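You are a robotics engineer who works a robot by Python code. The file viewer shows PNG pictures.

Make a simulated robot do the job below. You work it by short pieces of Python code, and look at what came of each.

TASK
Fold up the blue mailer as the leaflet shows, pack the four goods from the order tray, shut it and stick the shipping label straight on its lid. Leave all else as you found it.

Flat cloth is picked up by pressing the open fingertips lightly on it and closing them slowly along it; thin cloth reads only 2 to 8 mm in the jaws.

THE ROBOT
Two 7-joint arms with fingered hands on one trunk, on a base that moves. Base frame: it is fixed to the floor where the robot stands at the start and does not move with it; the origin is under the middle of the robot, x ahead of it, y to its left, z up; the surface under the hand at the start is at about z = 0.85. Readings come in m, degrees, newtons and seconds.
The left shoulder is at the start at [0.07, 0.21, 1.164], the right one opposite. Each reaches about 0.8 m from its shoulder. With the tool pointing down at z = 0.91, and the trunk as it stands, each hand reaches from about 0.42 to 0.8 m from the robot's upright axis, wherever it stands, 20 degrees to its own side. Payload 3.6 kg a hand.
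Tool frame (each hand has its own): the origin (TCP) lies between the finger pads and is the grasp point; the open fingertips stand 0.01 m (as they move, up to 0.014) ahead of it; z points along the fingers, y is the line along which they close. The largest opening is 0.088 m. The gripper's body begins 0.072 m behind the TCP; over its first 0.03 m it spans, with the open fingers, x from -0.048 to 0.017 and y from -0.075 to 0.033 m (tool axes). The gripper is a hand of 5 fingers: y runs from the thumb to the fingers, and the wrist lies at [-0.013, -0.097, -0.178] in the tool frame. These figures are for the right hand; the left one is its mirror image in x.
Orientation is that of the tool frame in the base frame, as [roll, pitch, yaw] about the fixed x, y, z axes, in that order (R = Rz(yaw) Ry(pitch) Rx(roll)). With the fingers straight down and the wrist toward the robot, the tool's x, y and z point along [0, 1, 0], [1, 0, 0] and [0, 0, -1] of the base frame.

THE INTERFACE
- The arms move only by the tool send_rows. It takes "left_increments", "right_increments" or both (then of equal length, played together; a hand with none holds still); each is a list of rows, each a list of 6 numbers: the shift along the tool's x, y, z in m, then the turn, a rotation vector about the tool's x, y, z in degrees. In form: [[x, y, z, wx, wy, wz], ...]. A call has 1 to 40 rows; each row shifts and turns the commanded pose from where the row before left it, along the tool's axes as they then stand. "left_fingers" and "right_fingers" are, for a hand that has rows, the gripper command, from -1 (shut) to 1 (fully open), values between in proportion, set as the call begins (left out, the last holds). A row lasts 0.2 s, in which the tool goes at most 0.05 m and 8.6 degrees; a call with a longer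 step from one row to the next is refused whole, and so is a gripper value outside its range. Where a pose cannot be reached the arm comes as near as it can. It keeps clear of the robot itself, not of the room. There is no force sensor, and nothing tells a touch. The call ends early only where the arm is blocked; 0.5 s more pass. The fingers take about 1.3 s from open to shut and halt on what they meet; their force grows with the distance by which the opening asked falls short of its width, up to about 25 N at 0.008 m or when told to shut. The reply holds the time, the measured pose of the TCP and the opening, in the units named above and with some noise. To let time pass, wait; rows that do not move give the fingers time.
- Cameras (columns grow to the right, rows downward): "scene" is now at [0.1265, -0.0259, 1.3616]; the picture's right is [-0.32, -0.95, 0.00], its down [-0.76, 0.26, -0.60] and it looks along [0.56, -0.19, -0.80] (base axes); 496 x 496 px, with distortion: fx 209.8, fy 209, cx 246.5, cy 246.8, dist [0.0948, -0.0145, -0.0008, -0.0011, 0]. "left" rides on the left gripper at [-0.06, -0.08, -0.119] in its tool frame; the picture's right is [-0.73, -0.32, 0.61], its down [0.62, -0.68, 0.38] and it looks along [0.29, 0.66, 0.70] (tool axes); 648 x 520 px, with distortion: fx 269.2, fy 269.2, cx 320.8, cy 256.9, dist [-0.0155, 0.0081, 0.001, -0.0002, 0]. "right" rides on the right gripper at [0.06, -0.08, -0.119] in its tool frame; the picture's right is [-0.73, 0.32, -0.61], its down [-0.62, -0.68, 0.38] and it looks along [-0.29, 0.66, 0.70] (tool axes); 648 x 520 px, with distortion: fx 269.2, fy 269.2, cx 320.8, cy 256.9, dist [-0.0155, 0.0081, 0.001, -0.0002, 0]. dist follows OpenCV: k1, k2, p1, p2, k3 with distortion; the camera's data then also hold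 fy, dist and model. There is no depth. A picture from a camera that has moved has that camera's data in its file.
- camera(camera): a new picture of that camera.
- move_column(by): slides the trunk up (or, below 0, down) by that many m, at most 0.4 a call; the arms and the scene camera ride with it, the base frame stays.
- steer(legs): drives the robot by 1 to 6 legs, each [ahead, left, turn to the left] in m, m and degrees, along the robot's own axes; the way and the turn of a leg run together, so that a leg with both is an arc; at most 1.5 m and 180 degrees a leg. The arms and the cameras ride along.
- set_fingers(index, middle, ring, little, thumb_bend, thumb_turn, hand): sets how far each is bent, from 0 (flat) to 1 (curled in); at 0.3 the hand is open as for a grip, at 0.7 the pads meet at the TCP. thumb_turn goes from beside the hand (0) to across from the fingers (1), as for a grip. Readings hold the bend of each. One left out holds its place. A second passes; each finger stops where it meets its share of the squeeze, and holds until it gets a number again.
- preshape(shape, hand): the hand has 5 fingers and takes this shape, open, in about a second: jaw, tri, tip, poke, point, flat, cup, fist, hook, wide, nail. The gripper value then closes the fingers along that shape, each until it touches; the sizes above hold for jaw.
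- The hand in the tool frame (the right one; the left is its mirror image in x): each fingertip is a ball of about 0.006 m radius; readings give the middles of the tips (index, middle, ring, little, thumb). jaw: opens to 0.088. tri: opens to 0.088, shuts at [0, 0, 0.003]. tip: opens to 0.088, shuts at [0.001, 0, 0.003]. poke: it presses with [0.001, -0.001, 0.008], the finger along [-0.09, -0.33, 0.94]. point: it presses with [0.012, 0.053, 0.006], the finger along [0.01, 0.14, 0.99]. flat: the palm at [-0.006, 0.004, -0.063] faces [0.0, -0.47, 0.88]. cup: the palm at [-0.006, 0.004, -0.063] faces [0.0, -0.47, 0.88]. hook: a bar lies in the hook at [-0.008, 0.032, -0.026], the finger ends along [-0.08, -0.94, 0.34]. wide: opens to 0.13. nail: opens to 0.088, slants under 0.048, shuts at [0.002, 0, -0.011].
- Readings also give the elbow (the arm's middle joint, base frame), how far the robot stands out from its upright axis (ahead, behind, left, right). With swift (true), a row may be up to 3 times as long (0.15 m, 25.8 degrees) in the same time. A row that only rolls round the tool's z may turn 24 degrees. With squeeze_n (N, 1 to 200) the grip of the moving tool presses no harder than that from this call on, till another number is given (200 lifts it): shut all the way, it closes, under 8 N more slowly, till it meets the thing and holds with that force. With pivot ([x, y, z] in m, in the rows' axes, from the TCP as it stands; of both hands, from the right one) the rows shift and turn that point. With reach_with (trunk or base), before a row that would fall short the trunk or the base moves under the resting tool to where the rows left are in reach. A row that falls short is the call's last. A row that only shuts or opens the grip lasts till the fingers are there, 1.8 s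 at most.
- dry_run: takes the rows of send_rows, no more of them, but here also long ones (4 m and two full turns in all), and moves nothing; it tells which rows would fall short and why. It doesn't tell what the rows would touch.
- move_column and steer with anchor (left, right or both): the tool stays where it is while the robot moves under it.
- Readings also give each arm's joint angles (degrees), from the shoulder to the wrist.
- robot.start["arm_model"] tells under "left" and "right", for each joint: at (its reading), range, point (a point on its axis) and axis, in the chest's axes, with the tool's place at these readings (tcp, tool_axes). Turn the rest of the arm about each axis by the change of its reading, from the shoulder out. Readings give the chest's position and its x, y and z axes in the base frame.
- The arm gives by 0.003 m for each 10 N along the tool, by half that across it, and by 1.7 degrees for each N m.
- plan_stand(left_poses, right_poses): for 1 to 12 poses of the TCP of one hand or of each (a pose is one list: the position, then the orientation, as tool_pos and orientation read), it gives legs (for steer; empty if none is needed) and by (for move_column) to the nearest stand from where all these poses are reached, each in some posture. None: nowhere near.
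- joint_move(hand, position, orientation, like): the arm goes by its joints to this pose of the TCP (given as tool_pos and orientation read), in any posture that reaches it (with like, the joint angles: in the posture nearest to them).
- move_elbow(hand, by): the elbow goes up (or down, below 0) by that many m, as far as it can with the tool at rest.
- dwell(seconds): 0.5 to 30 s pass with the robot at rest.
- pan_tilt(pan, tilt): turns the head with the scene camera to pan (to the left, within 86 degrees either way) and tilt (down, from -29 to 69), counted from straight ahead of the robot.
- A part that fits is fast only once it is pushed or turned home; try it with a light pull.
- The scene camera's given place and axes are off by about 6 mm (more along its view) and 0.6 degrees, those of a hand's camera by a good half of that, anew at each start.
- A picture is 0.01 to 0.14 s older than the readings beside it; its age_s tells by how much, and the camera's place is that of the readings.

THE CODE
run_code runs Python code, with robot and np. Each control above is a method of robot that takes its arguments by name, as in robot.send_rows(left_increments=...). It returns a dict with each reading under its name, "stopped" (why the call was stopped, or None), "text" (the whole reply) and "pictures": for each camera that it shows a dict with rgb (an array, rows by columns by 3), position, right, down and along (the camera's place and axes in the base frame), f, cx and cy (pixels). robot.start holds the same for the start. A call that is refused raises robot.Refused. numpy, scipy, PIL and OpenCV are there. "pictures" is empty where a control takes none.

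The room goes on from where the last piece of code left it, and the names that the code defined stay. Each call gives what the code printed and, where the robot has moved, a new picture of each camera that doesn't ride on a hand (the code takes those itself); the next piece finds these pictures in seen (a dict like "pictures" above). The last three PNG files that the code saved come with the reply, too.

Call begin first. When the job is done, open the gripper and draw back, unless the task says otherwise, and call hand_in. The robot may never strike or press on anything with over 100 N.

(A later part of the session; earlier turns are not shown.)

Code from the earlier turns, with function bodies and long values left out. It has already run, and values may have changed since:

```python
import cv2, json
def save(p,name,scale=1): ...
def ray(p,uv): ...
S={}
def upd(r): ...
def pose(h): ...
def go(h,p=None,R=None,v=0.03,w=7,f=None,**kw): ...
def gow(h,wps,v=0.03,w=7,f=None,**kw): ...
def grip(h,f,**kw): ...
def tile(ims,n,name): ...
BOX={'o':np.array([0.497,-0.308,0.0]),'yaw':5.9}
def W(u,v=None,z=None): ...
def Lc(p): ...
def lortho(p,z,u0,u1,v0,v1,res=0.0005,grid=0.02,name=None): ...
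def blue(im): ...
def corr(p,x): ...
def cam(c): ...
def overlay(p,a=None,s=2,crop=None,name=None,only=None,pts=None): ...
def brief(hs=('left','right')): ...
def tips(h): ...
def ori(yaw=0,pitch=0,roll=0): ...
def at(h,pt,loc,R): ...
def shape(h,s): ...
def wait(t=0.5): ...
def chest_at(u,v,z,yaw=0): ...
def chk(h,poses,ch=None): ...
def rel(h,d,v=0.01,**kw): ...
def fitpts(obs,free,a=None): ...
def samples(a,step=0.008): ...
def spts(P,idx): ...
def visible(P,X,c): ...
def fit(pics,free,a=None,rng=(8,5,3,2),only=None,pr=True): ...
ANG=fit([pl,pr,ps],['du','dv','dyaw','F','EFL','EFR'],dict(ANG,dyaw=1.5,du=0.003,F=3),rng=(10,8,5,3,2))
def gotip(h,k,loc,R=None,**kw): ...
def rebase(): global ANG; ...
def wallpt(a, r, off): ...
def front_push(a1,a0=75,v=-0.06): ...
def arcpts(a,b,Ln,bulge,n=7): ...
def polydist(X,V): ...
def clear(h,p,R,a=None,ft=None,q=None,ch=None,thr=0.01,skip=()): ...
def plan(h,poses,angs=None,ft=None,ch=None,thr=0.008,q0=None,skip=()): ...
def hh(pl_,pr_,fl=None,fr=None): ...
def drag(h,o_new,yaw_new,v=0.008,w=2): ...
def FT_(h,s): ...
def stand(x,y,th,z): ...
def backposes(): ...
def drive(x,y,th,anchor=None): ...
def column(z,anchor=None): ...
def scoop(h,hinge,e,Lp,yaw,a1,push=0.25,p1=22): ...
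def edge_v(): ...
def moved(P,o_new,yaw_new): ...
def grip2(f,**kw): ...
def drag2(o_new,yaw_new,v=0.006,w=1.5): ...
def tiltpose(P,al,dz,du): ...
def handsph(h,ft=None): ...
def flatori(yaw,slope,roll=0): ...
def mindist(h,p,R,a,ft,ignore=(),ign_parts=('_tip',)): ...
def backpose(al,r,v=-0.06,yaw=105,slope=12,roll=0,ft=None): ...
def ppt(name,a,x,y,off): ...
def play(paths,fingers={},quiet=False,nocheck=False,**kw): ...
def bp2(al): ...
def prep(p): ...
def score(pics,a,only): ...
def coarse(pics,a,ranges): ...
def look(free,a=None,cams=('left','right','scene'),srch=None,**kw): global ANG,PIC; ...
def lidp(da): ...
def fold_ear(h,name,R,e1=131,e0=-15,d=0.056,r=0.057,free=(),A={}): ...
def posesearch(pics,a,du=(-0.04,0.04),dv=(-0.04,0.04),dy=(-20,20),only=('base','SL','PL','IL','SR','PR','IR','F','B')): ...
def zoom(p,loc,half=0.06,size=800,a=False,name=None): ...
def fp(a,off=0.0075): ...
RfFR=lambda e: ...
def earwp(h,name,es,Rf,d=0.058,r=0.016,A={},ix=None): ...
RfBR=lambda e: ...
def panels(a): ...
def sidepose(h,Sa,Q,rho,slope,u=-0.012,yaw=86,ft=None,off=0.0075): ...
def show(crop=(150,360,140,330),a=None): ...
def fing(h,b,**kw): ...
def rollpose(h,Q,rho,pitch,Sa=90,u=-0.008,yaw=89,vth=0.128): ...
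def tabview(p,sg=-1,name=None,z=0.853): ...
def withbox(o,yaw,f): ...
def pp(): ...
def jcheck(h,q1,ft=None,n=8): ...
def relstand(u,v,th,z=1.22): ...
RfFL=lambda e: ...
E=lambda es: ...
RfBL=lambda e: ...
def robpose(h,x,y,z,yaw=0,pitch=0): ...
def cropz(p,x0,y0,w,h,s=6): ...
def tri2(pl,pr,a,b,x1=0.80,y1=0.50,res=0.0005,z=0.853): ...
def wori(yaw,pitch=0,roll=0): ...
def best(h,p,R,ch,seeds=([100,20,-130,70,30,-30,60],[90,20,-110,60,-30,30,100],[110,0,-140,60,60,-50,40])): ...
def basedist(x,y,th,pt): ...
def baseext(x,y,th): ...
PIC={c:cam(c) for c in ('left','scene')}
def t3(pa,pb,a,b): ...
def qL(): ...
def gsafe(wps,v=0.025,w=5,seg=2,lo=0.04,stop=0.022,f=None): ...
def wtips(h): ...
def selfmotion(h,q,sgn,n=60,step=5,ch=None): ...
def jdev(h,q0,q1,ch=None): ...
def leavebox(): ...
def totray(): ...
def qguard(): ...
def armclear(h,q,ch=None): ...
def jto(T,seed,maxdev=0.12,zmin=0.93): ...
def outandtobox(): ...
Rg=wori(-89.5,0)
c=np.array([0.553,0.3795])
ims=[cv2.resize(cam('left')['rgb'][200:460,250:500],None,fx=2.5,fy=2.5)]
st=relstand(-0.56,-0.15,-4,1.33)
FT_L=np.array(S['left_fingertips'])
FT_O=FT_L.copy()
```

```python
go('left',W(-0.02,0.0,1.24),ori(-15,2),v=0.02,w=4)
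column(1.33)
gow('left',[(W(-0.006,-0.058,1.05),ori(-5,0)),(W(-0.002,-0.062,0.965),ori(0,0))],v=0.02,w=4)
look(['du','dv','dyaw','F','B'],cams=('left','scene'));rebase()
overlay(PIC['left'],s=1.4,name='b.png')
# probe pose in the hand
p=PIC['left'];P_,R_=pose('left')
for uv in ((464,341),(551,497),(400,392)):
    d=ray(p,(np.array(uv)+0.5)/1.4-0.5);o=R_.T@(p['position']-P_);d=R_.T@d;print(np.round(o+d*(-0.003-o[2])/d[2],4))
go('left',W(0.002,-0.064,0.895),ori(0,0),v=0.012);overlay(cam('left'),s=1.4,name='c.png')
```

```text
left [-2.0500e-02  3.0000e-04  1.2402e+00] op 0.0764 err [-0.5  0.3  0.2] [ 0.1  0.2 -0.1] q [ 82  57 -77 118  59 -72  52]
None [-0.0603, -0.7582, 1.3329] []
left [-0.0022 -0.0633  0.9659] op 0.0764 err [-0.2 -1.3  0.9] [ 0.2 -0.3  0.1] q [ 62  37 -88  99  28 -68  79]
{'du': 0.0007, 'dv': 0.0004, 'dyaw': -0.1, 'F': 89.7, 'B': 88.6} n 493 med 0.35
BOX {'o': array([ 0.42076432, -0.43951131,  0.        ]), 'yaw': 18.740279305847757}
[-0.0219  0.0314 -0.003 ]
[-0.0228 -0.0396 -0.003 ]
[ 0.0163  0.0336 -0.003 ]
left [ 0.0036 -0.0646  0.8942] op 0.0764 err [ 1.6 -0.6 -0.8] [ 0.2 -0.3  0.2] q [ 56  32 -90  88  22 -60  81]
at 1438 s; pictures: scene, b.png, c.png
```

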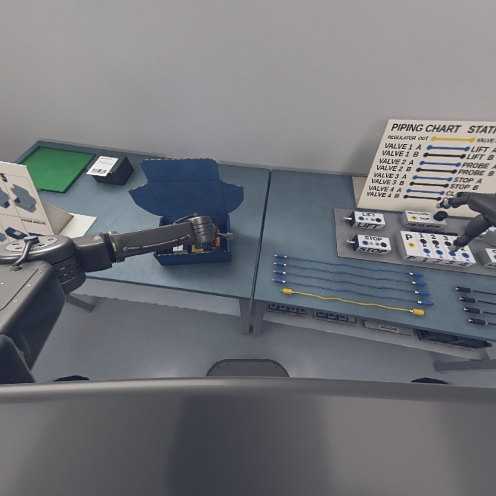

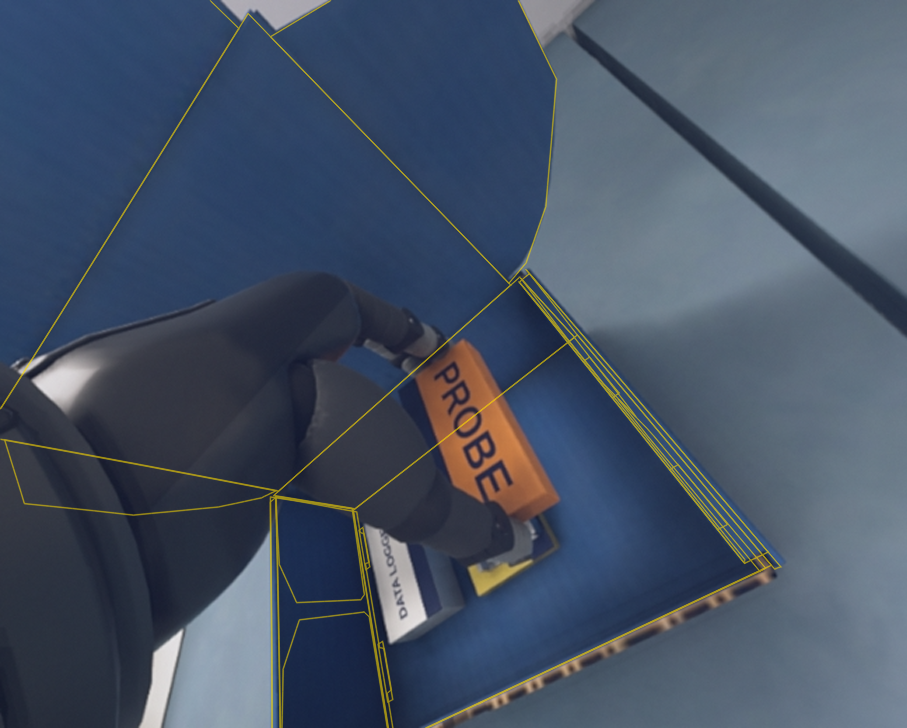

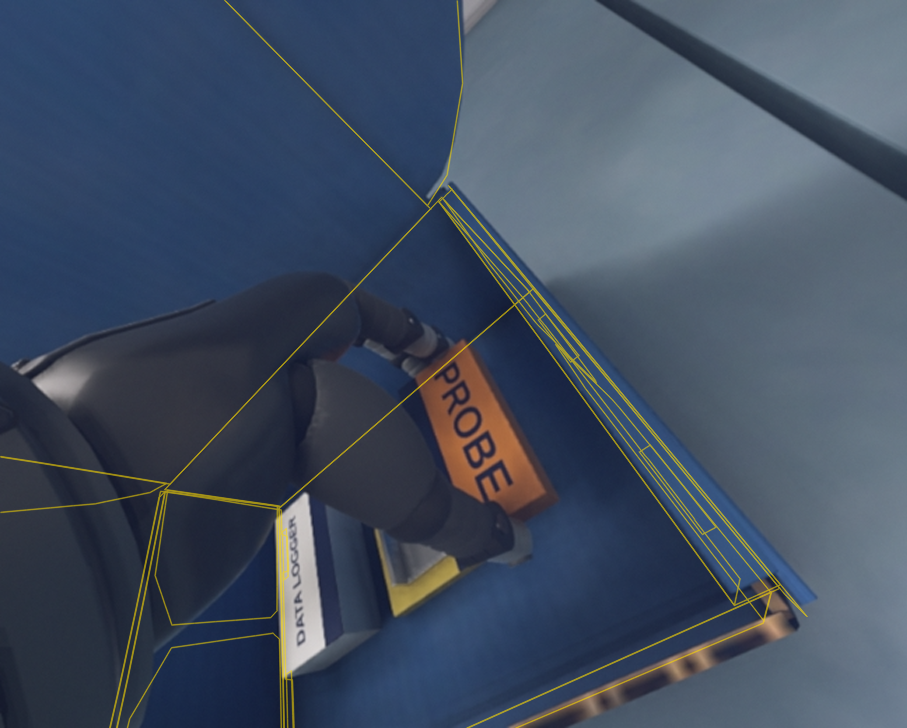

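```python
go('left',W(0.006,-0.063,0.8628),ori(0,0),v=0.004);print(np.round(tips('left'),4),S['left_opening'])
grip('left',1.0,squeeze_n=200);wait(0.5)
gow('left',[(W(0.004,-0.063,0.90),ori(0,0))],v=0.006,quiet=True)
gow('left',[(W(-0.005,-0.055,0.975),ori(0,0)),(W(-0.02,0.06,1.0),ori(-30,0))],v=0.02,w=4)
look(['du','dv','dyaw','F','B','L'],cams=('left','scene'));rebase()
overlay(PIC['left'],s=1.4,name='b.png');lortho(PIC['left'],0.865,-0.09,0.09,-0.13,0.13,res=0.0004,name='c.png');zoom(PIC['scene'],(0,0,0.9),half=0.2,name='a.png')
```

```text
left [ 0.0076 -0.0638  0.8647] op 0.0764 err [ 1.6 -0.8  1.9] [ 0.1 -0.4  0.2] q [ 54  30 -91  81  20 -55  82]
[[ 0.0516 -0.0704  0.8616]
 [ 0.0484 -0.0568  0.8608]
 [ 0.0044 -0.0421  0.9195]
 [ 0.0022 -0.0324  0.924 ]
 [-0.0326 -0.0645  0.8614]] 0.0764
left [-0.0209  0.0599  0.9986] op 0.0826 err [-0.9 -0.1 -1.4] [ 0.  -0.3  0.6] q [ 72  63 -95 105  57 -38  31]
{'du': -0.0023, 'dv': 0.0005, 'dyaw': 0.2, 'F': 90.0, 'B': 87.8, 'L': -0.2} n 610 med 0.29
BOX {'o': array([ 0.41844712, -0.43974518,  0.        ]), 'yaw': 18.975223106734582}
at 1452 s; pictures: scene, b.png, c.png, a.png
```

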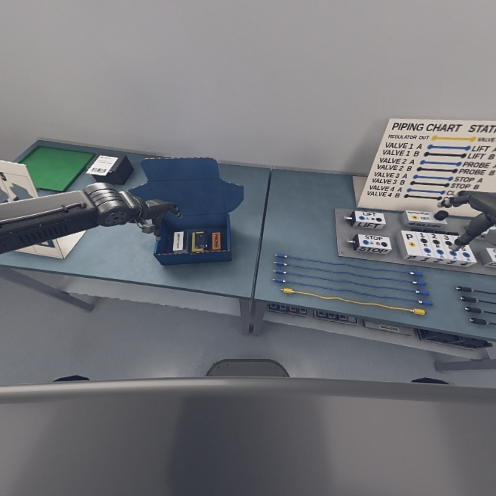

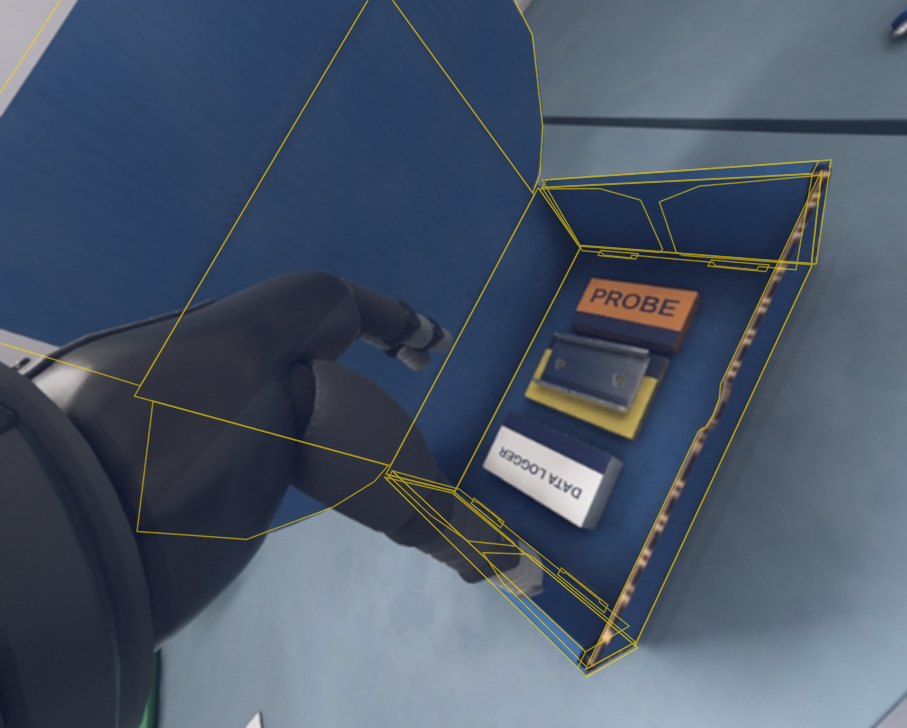

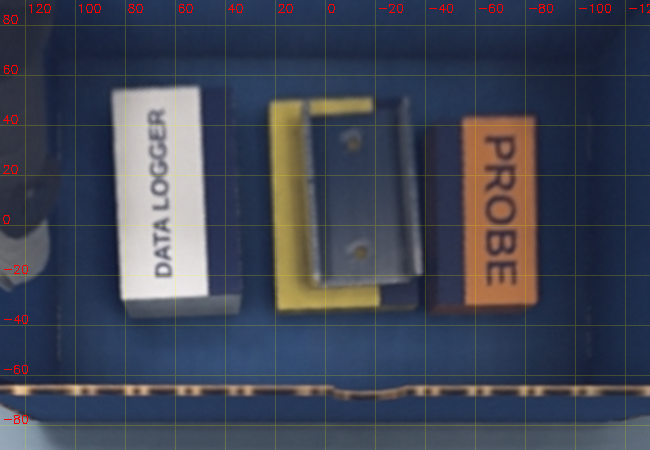

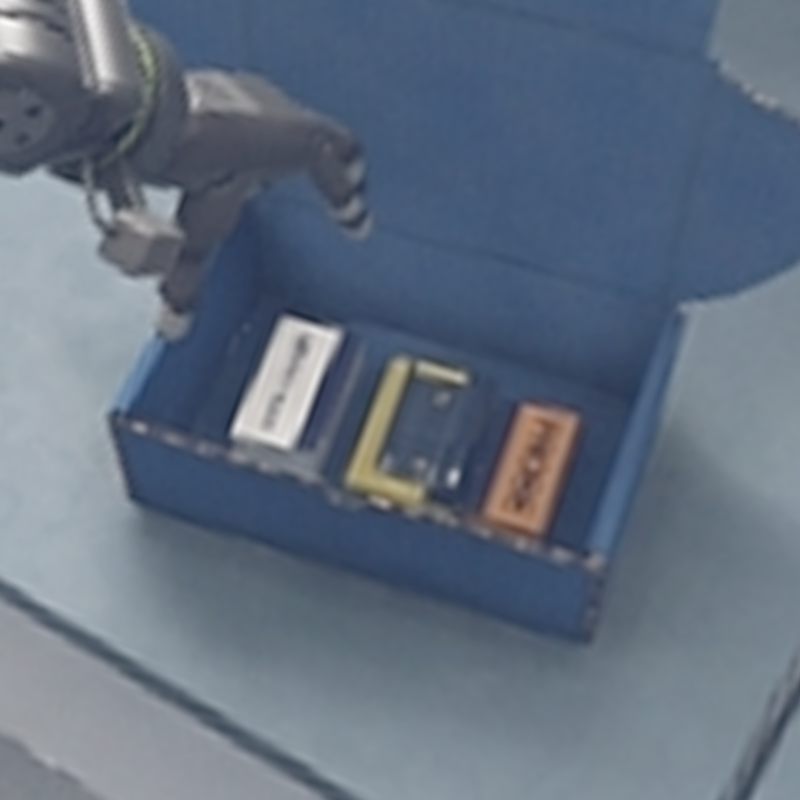

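```python
ANG.update(B=88,L=0,T=0,DL=0,DR=0,F=90)
PTR=FT_('right','point')
def dustwp(h,name,es,d=0.055,r=0.08,A={},ix=None,Rf=None):
    sg=1 if h=='right' else -1
    Rf=Rf or (lambda e: ori(sg*np.interp(e,[0,60,131],[88,80,66]),np.interp(e,[0,40,131],[12,16,18])))
    ix=np.array(S[h+'_fingertips'][0] if ix is None else ix);return [at(h,ix,ppt(name,dict(A,**{name:e}),d,r,-0.0075),Rf(e)) for e in es]
JL=FT_('left','jaw').copy();JL[:4,1]=0.026;JL[4,1]=-0.026
for rs in [(-0.47,-0.10,8,1.28),(-0.48,-0.12,3,1.30)]:
    st=relstand(*rs);ch=stand(*st);print('STAND',np.round(st,3),baseext(*st[:3]),basedist(*st[:3],(0.32,-0.66)))
    es=[-12,0,30,60,90,131];A=dict(L=-8)
    PP=dustwp('right','DR',es,A=A,ix=PTR[0])
    plan('right',PP,[dict(A,DR=max(e,0)) for e in es],ft=PTR,ch=ch,q0=[90,50,-110,80,-30,40,90],thr=0.012)
    PLp=(W(0.008,0.056,0.883),ori(-15,0))
    plan('left',[PLp],ft=JL,ch=ch,thr=0.02);print(hh(PLp,PP[-1],JL,PTR))
```

```text
STAND [ 7.0000e-03 -6.8700e-01  2.6975e+01  1.2800e+00] 0.24559056144375635 0.034698232497701875
r [ 0.122 -0.214  0.993] [  83   47 -105   72  -35   51   97] m30 | index/DR:7 index_tip/DR:11 thumb_tip/DR:12
r [ 0.111 -0.217  0.995] [  81   50 -100   76  -40   51  100] m30 | index/DR:-3 index_tip/DR:0 thumb_tip/DR:10
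r [ 0.08  -0.213  0.997] [ 77  57 -97  88 -44  43 106] m38 | index/DR:0 index_tip/DR:0
r [ 0.054 -0.196  1.   ] [ 76  61 -96  99 -51  34 115] m45 | index_tip/DR:0 index/DR:2
r [ 0.037 -0.169  1.001] [  80   61 -103  107  -63   23  133] m37 | index_tip/DR:0 index/DR:3
r [ 0.039 -0.131  0.999] [ 103   48 -136  111  -34   -3  122] m11 | index_tip/DR:0 index/DR:4
l [0.008 0.056 0.883] [ 57  41 -90 105  27 -53  60] m28 | ring/B:17 middle/B:17 ring/L:19 little/B:20
('palm', 'index_tip', np.float64(0.123))
STAND [ 4.0000e-03 -7.0900e-01  2.1975e+01  1.3000e+00] 0.23104053340119987 0.054907379847733306
r [ 0.122 -0.214  0.993] [  80   33 -104   59  -33   53   94] m28 | index/DR:7 index_tip/DR:11 thumb_tip/DR:12
r [ 0.111 -0.217  0.995] [  79   36 -100   64  -38   52   97] m29 | index/DR:-3 index_tip/DR:0 thumb_tip/DR:10
r [ 0.08  -0.213  0.997] [ 76  44 -97  79 -43  43 104] m38 | index/DR:0 index_tip/DR:0
r [ 0.054 -0.196  1.   ] [ 75  48 -98  90 -49  34 113] m47 | index_tip/DR:0 index/DR:2
r [ 0.037 -0.169  1.001] [  80   48 -106   98  -57   21  128] m41 | index_tip/DR:0 index/DR:3
r [ 0.039 -0.131  0.999] [  96   37 -129  102  -35   -1  123] m18 | index_tip/DR:0 index/DR:4
l [0.008 0.056 0.883] [ 53  48 -88 105  25 -49  60] m32 | ring/B:17 middle/B:17 ring/L:19 little/B:20
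('palm', 'index_tip', np.float64(0.123))
at 1452 s; pictures: none, as the robot has not moved
```

```python
st=relstand(-0.50,-0.12,3,1.28)
go('left',W(-0.02,0.06,1.04),ori(-20,0),v=0.02)
drive(*st[:3],anchor='left');column(1.28,anchor='left')
shape('left','jaw');grip('left',-0.1);shape('right','point')
upd(robot.pan_tilt(pan=6,tilt=48))
ixR=np.array(S['right_fingertips'][0])
WP=[at('right',ixR,(0.0,-0.30,1.06),ori(50,14)),at('right',ixR,(0.03,-0.23,1.03),ori(82,14))]
plan('right',WP)
gow('right',WP,v=0.025,w=5)
gow('left',[(W(0.008,0.057,0.96),ori(-15,0)),(W(0.008,0.057,0.895),ori(-15,0))],v=0.02,w=4)
look(['du','dv','dyaw','F','B','L','T','DL','DR'])
show(crop=(140,350,130,320))
```

```text
left [-0.0219  0.0604  1.0377] op 0.0826 err [-1.9  0.4 -2.3] [-0.  -0.1  0.1] q [ 74  65 -91 112  52 -48  45]
None [-0.0138, -0.7159, 21.6] []
None [-0.0131, -0.7171, 1.2806] []
r [-0.023 -0.347  1.048] [  88   81 -104  119   98  -26  -20] m25 | 
r [ 0.035 -0.282  1.018] [ 69  56 -80  87 125 -53 -67] m28 | 
right [ 0.0361 -0.2814  1.0187] op 0.0804 err [0.9 0.4 0.7] [0.2 0.  0.1] q [  87   56 -106   89  142  -45  -77]
left [0.0111 0.0587 0.8952] op 0.0392 err [3.1 1.7 0.2] [-0.1 -0.  -0.1] q [ 63  49 -93 105  32 -48  60]
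{'du': 0.0024, 'dv': -0.001, 'dyaw': -0.3, 'F': 89.0, 'B': 89.0, 'L': -3.2, 'T': -1.8, 'DL': -2.1, 'DR': -0.9} n 782 med 0.49
at 1470 s; pictures: scene, a.png, b.png, c.png
```

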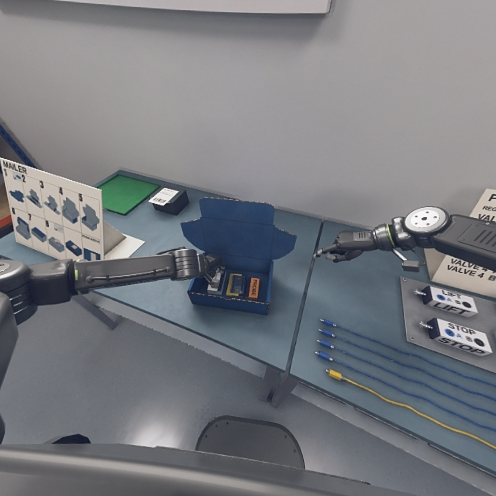

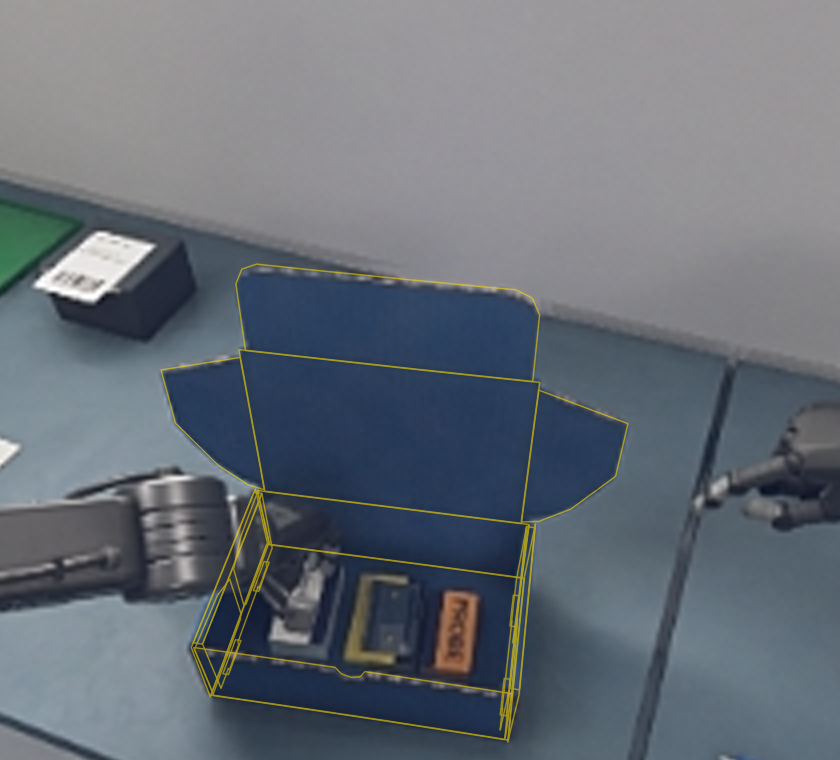

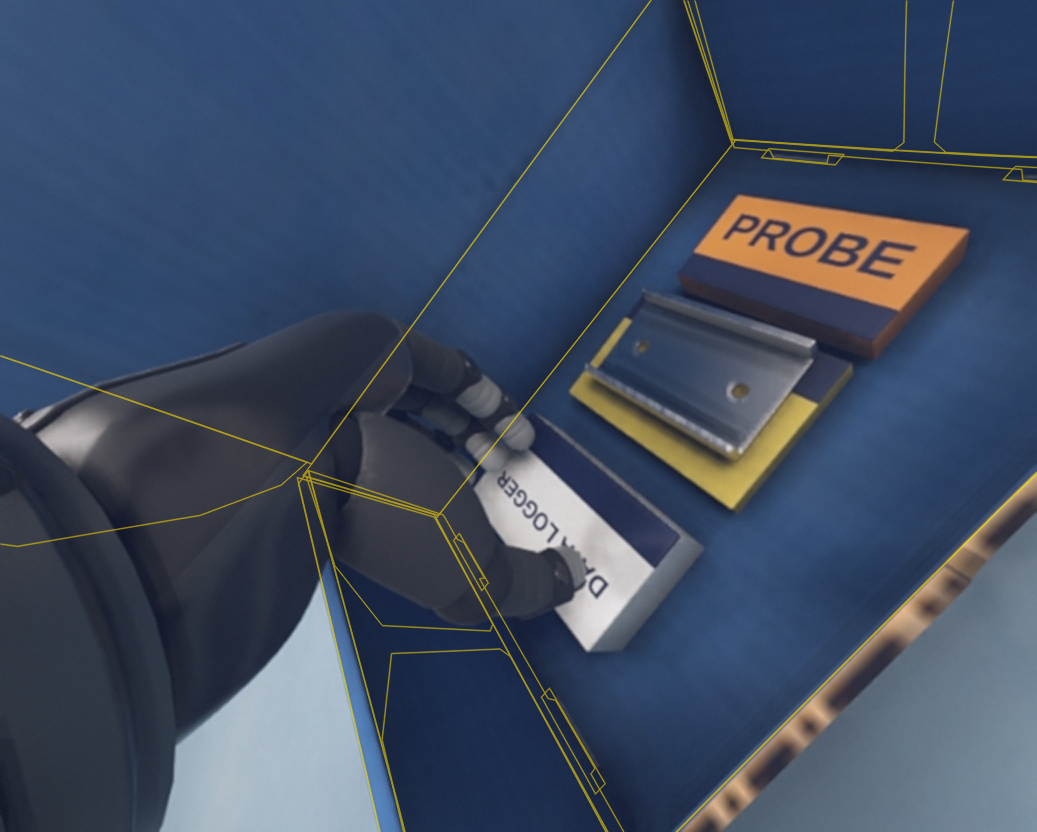

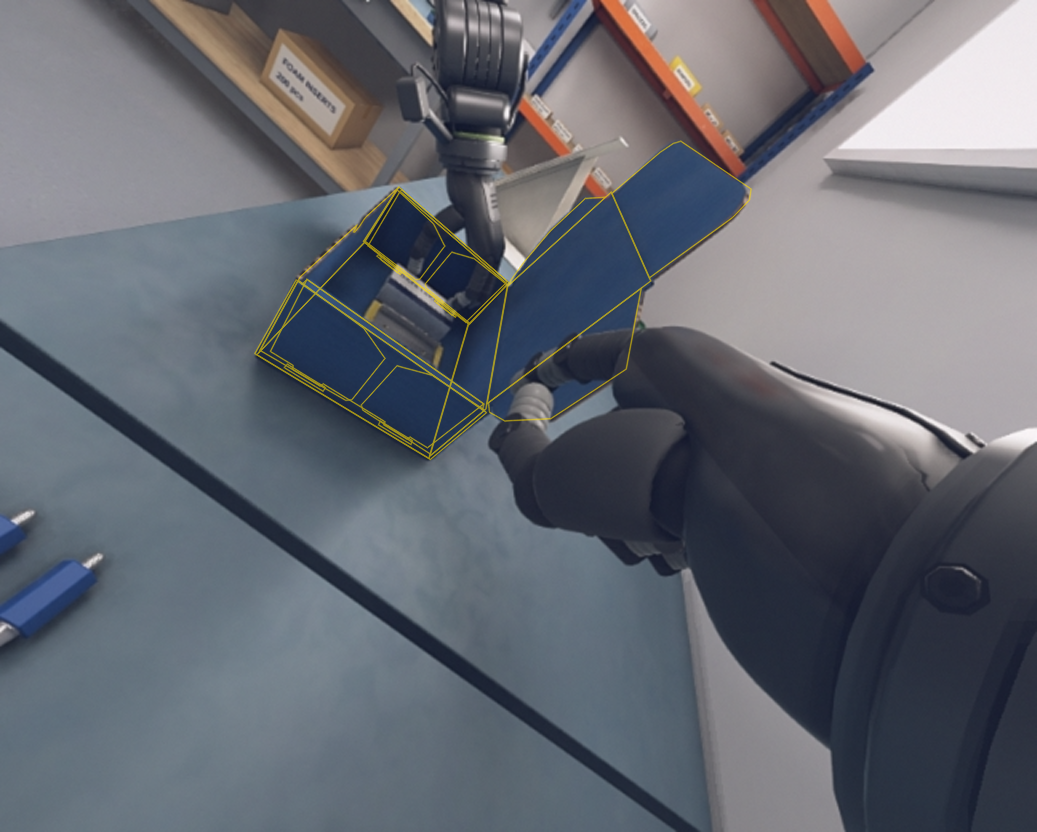

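```python
rebase();ANG.update(B=88,L=-2,T=-1,DL=0,DR=0)
gow('left',[(W(0.008,0.057,0.877),ori(-15,0))],v=0.005);print(np.round(tips('left'),3))
WP=[at('right',ixR,(0.07,-0.215,1.015),ori(88,12)),at('right',ixR,(0.103,-0.21,1.008),ori(88,12))]+dustwp('right','DR',[-12])
plan('right',WP,thr=0.012)
gow('right',WP,v=0.012,w=4)
gow('right',dustwp('right','DR',[0,15,30,45]),v=0.005,w=2)
A0=dict(ANG)
look(['du','dv','dyaw','B','L','T','DR'],dict(DR=40),srch={'L':(-8,20),'DR':(10,60)})
show(crop=(140,350,130,320))
```

```text
BOX {'o': array([ 0.421009  , -0.43994762,  0.        ]), 'yaw': 18.71154292958127}
left [0.0097 0.057  0.8866] op 0.0404 err [ 1.7 -0.   9.6] [-0.1 -0.   0.4] q [ 62  47 -93 102  32 -47  60]
[[ 0.032  0.046  0.883]
 [ 0.037  0.061  0.883]
 [ 0.041  0.073  0.886]
 [ 0.046  0.084  0.896]
 [-0.017  0.065  0.884]]
r [ 0.081 -0.266  1.005] [ 76  43 -89  67 133 -60 -79] m21 | 
r [ 0.114 -0.261  0.998] [ 74  35 -83  52 131 -67 -83] m14 | 
r [ 0.114 -0.215  0.996] [ 72  31 -80  53 126 -64 -78] m17 | index/DR:11 index_tip/DR:11
right [ 0.1149 -0.2149  0.9974] op 0.0804 err [ 0.8 -0.3  1.7] [ 0.1 -0.1  0.3] q [ 80  31 -96  55 140 -59 -82]
right [ 0.0562 -0.2085  0.9962] op 0.0804 err [-0.4 -1.9  0.5] [ 0.1  0.  -0. ] q [ 78  45 -97  82 136 -41 -71]
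{'du': 0.0004, 'dv': -0.0004, 'dyaw': -0.2, 'B': 91.9, 'L': 9.3, 'T': -2.1, 'DR': 15.3} n 753 med 0.34
at 1479 s; pictures: scene, a.png, b.png, c.png
```

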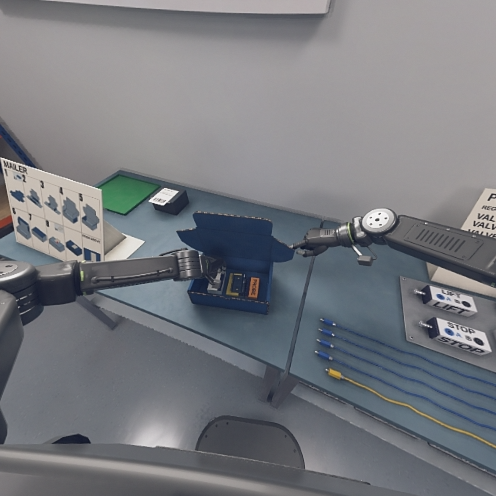

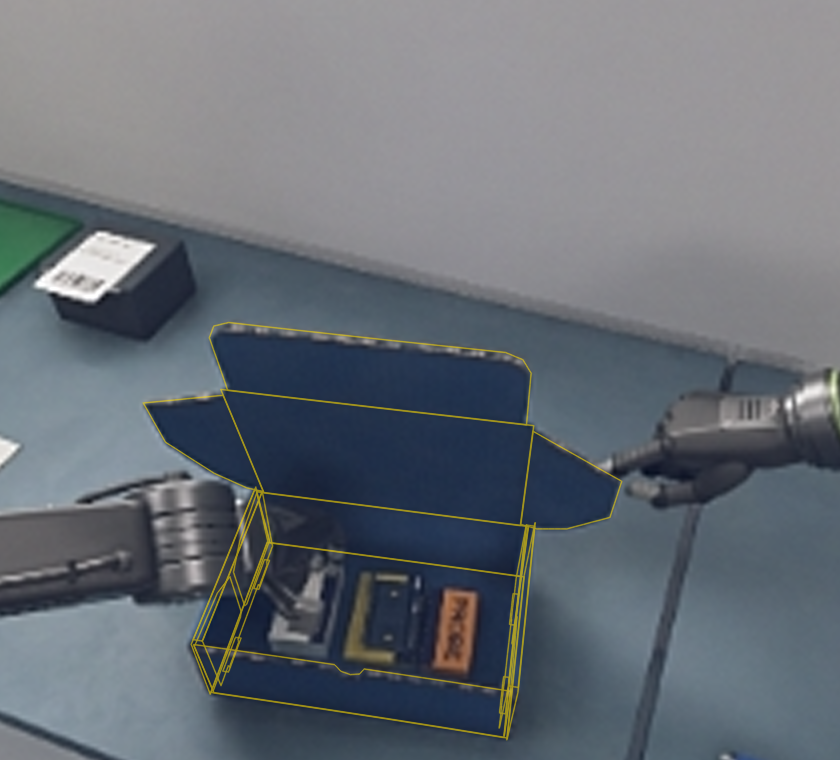

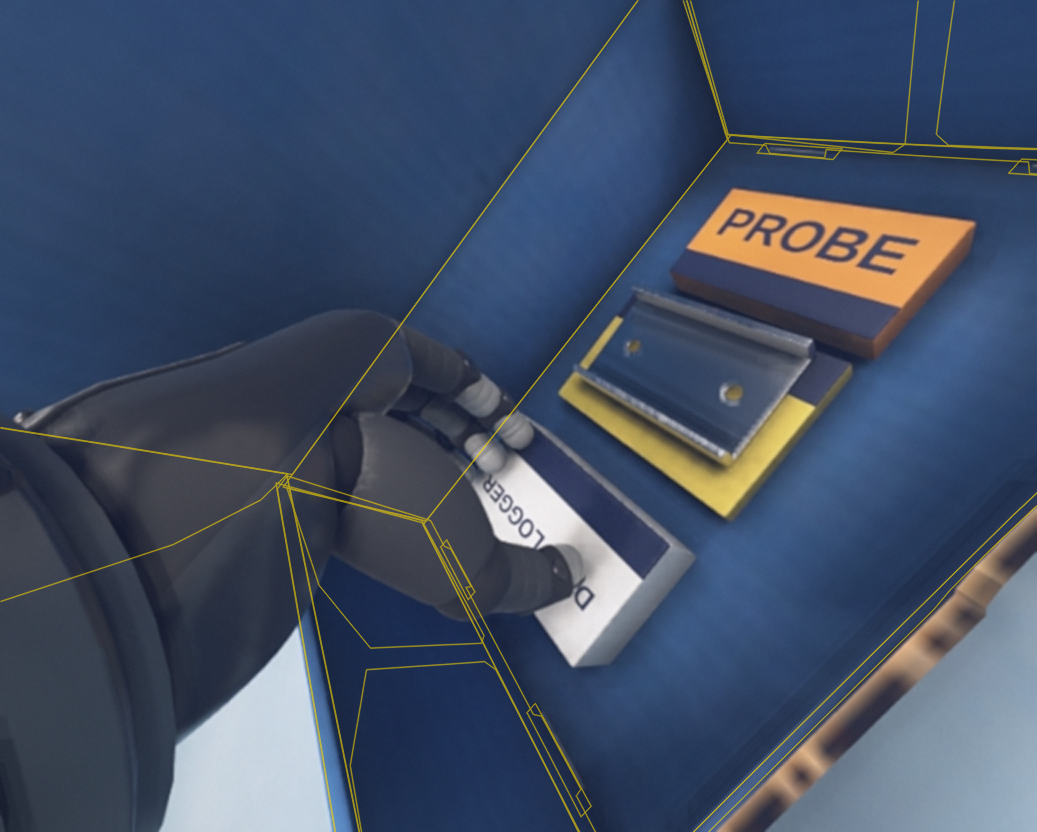

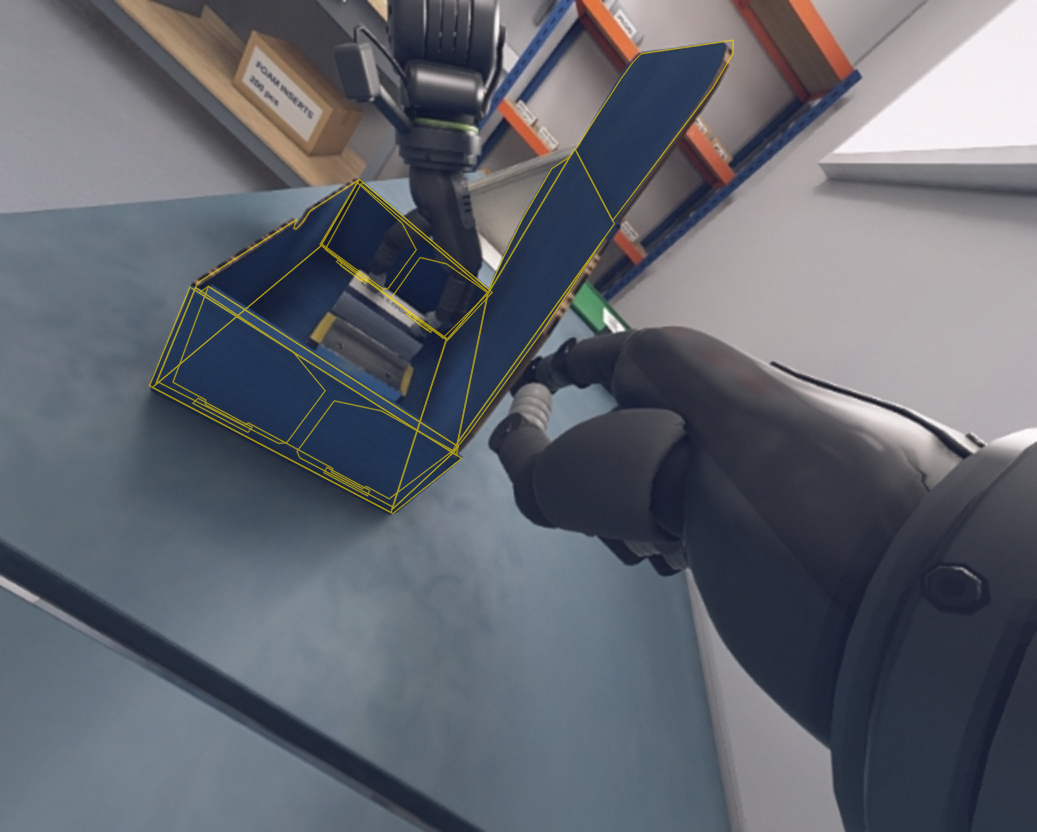

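```python
def dw(h,name,seq,d=0.05,r=0.062,B=91.5):
    return [dustwp(h,name,[e],d,r,dict(B=B,L=l))[0] for l,e in seq]
PP=dw('right','DR',[(10,20),(12,32),(13,46)])
plan('right',PP,[dict(B=91.5,L=l,DR=e) for l,e in[(10,20),(12,32),(13,46)]],thr=0.012)
gow('right',PP,v=0.004,w=2)
look(['du','dv','dyaw','B','L','T','DR'],dict(DR=46,L=13),srch={'L':(0,30),'DR':(15,70)})
show(crop=(140,350,130,320))
```

```text
r [ 0.059 -0.213  0.974] [ 69  42 -85  76 126 -50 -71] m31 | index_tip/DR:0 index/DR:3
r [ 0.046 -0.209  0.97 ] [ 63  44 -77  81 119 -49 -67] m32 | index_tip/DR:0 index/DR:4
r [ 0.033 -0.203  0.966] [ 58  45 -73  86 114 -47 -62] m34 | index_tip/DR:0 index/DR:5
right [ 0.0337 -0.2043  0.9669] op 0.0804 err [ 0.8 -1.2  1.2] [ 0.3  0.3 -0.2] q [ 75  47 -98  86 135 -36 -73]
{'du': 0.0001, 'dv': -0.0001, 'dyaw': -0.6, 'B': 93.4, 'L': 8.1, 'T': -2.3, 'DR': 41.0} n 640 med 0.43
at 1483 s; pictures: scene, a.png, b.png, c.png
```

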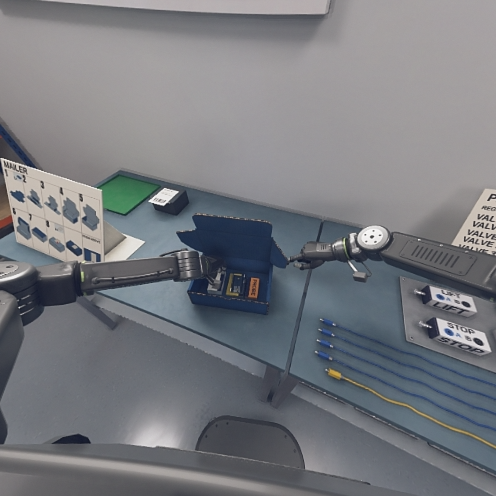

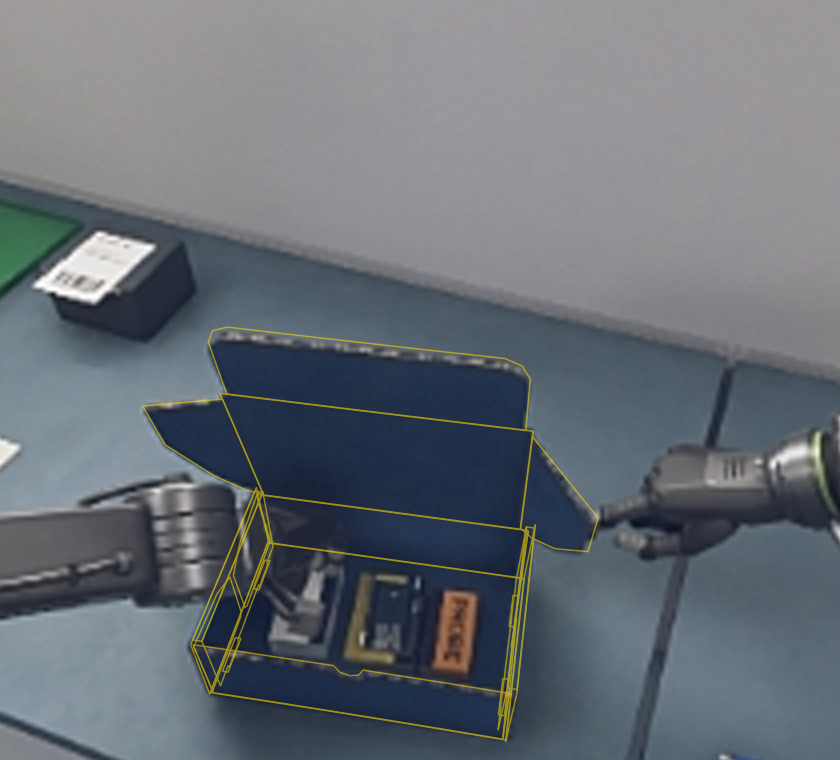

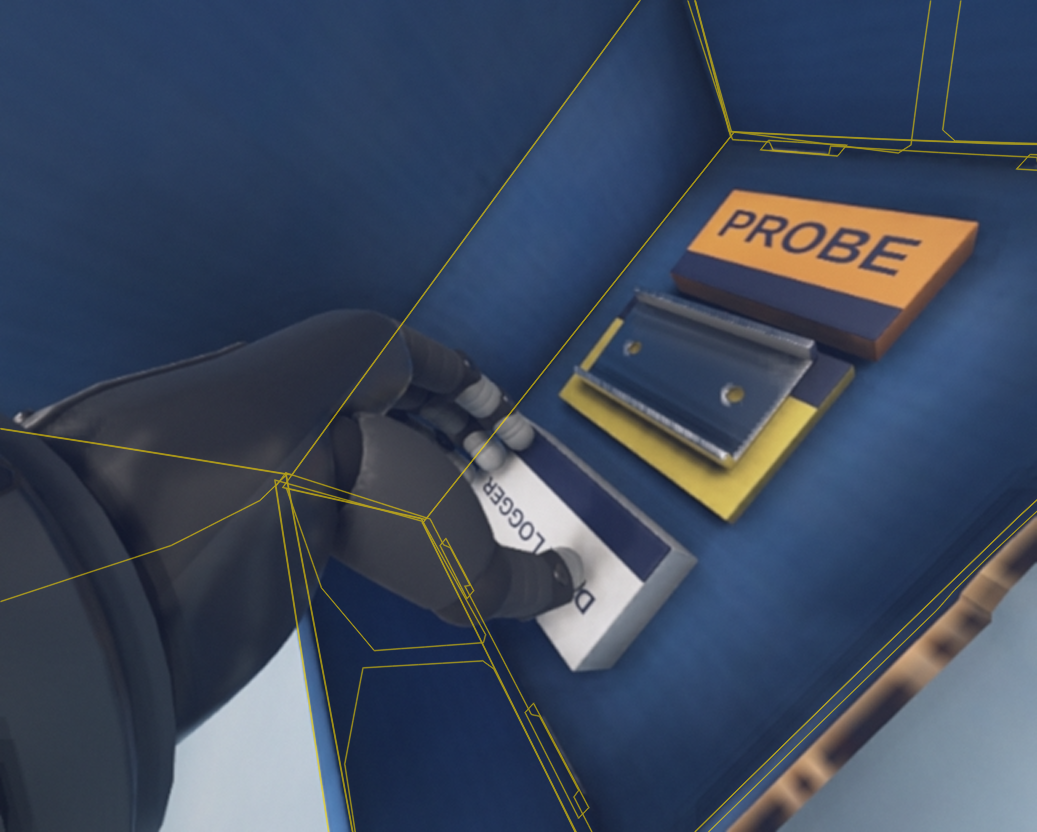

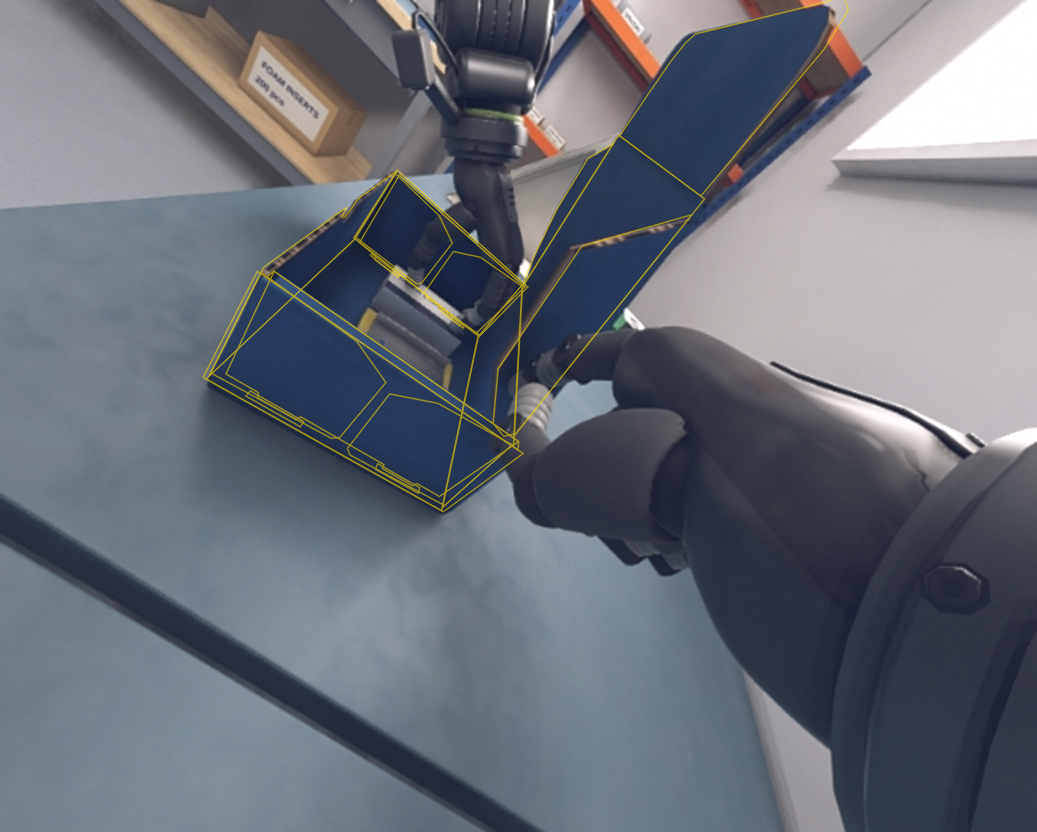

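```python
import inspect
print(brief())
print(ANG,BOX)
show(crop=(140,350,130,320))
```

```text
left [0.0118 0.0558 0.8868] op 0.0404 err [ 3.8 -1.2  9.8] [ 0.  -0.4 -0.1] q [ 62  47 -93 102  31 -47  60]
right [ 0.0337 -0.2043  0.9669] op 0.0804 err [ 0.8 -1.2  1.2] [ 0.3  0.3 -0.2] q [ 75  47 -98  86 135 -36 -73]
None
{'F': 89.04186079614769, 'B': 93.43826876354241, 'L': 8.05083345265099, 'T': -2.2957350139188706, 'DL': 0, 'DR': 40.97676642768429, 'EFL': 90, 'EFR': 90.77040814134551, 'EBL': 90, 'EBR': 91.3046804308665, 'SL': 90.61101710007117, 'SR': 88.00725561637151, 'PL': 0, 'PR': 0, 'IL': 0, 'IR': 0, 'du': 0.00012484823811000472, 'dv': -7.789558211961336e-05, 'dz': 0, 'dyaw': -0.5892334846701839, 'pitch': 0, 'roll': 0, 'QR': 180, 'QL': 180} {'o': array([ 0.421009  , -0.43994762,  0.        ]), 'yaw': 18.71154292958127}
at 1483 s; pictures: a.png, b.png, c.png
```

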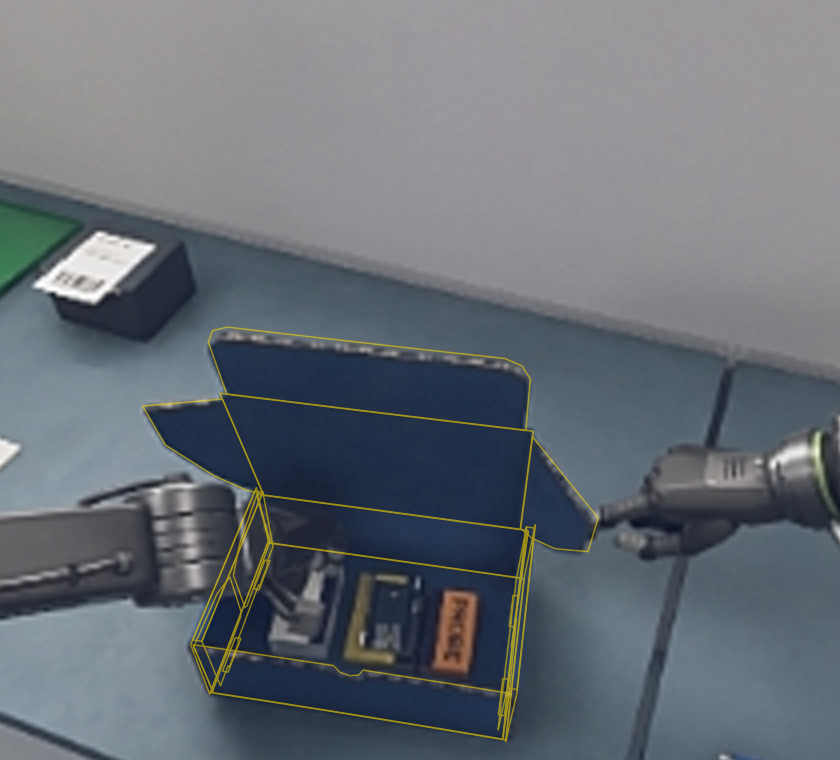

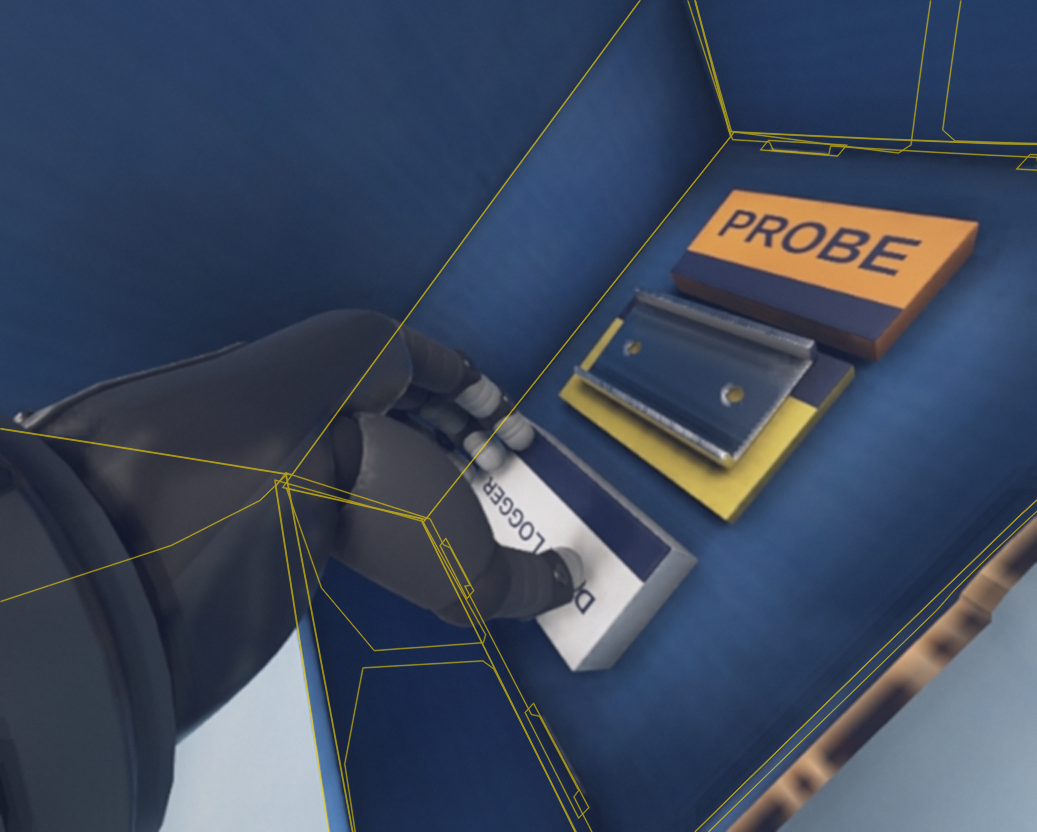

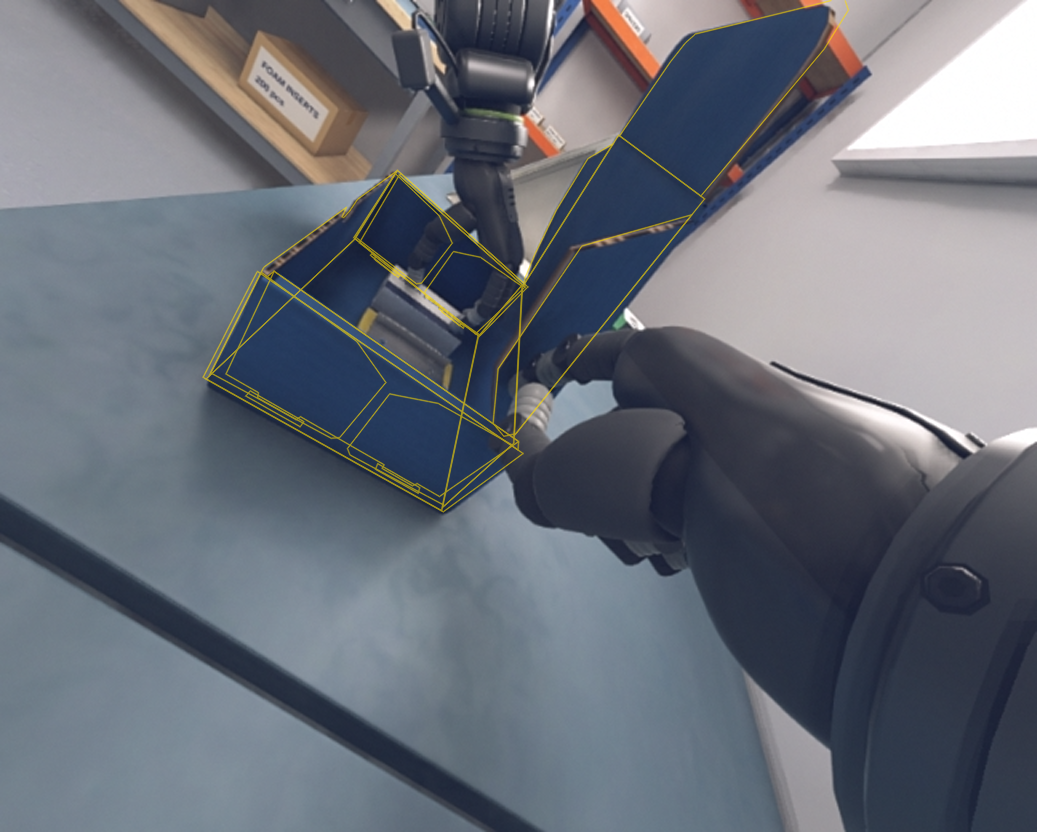

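```python
r=gow('right',dw('right','DR',[(12,60),(8,75)]))
brief()
look(['B','L','DR','T','du','dv','dyaw'],dict(DR=72,L=8),srch={'DR':(50,95),'L':(-5,20)})
print({k:round(ANG[k],3) for k in ['B','L','DR','T','du','dv','dyaw']})
show(crop=(140,350,130,320))
```

```text
right [ 0.0184 -0.1843  0.9675] op 0.0804 err [ 0.5 -2.4  1.3] [0.2 0.1 0. ] q [  78   47 -103   94  130  -26  -62]
left [0.0118 0.0559 0.887 ] op 0.0403 err [ 3.8 -1.1 10. ] [ 0.  -0.2  0.1] q [ 62  47 -93 102  32 -47  60]
right [ 0.0184 -0.1843  0.9675] op 0.0804 err [ 0.5 -2.4  1.3] [0.2 0.1 0. ] q [  78   47 -103   94  130  -26  -62]
{'B': 93.0, 'L': 3.4, 'DR': 74.1, 'T': 5.8, 'du': 0.0007, 'dv': -0.0002, 'dyaw': -0.2} n 682 med 0.46
{'B': 93.003, 'L': 3.397, 'DR': 74.083, 'T': 5.756, 'du': 0.001, 'dv': -0.0, 'dyaw': -0.197}
at 1484 s; pictures: scene, a.png, b.png, c.png
```

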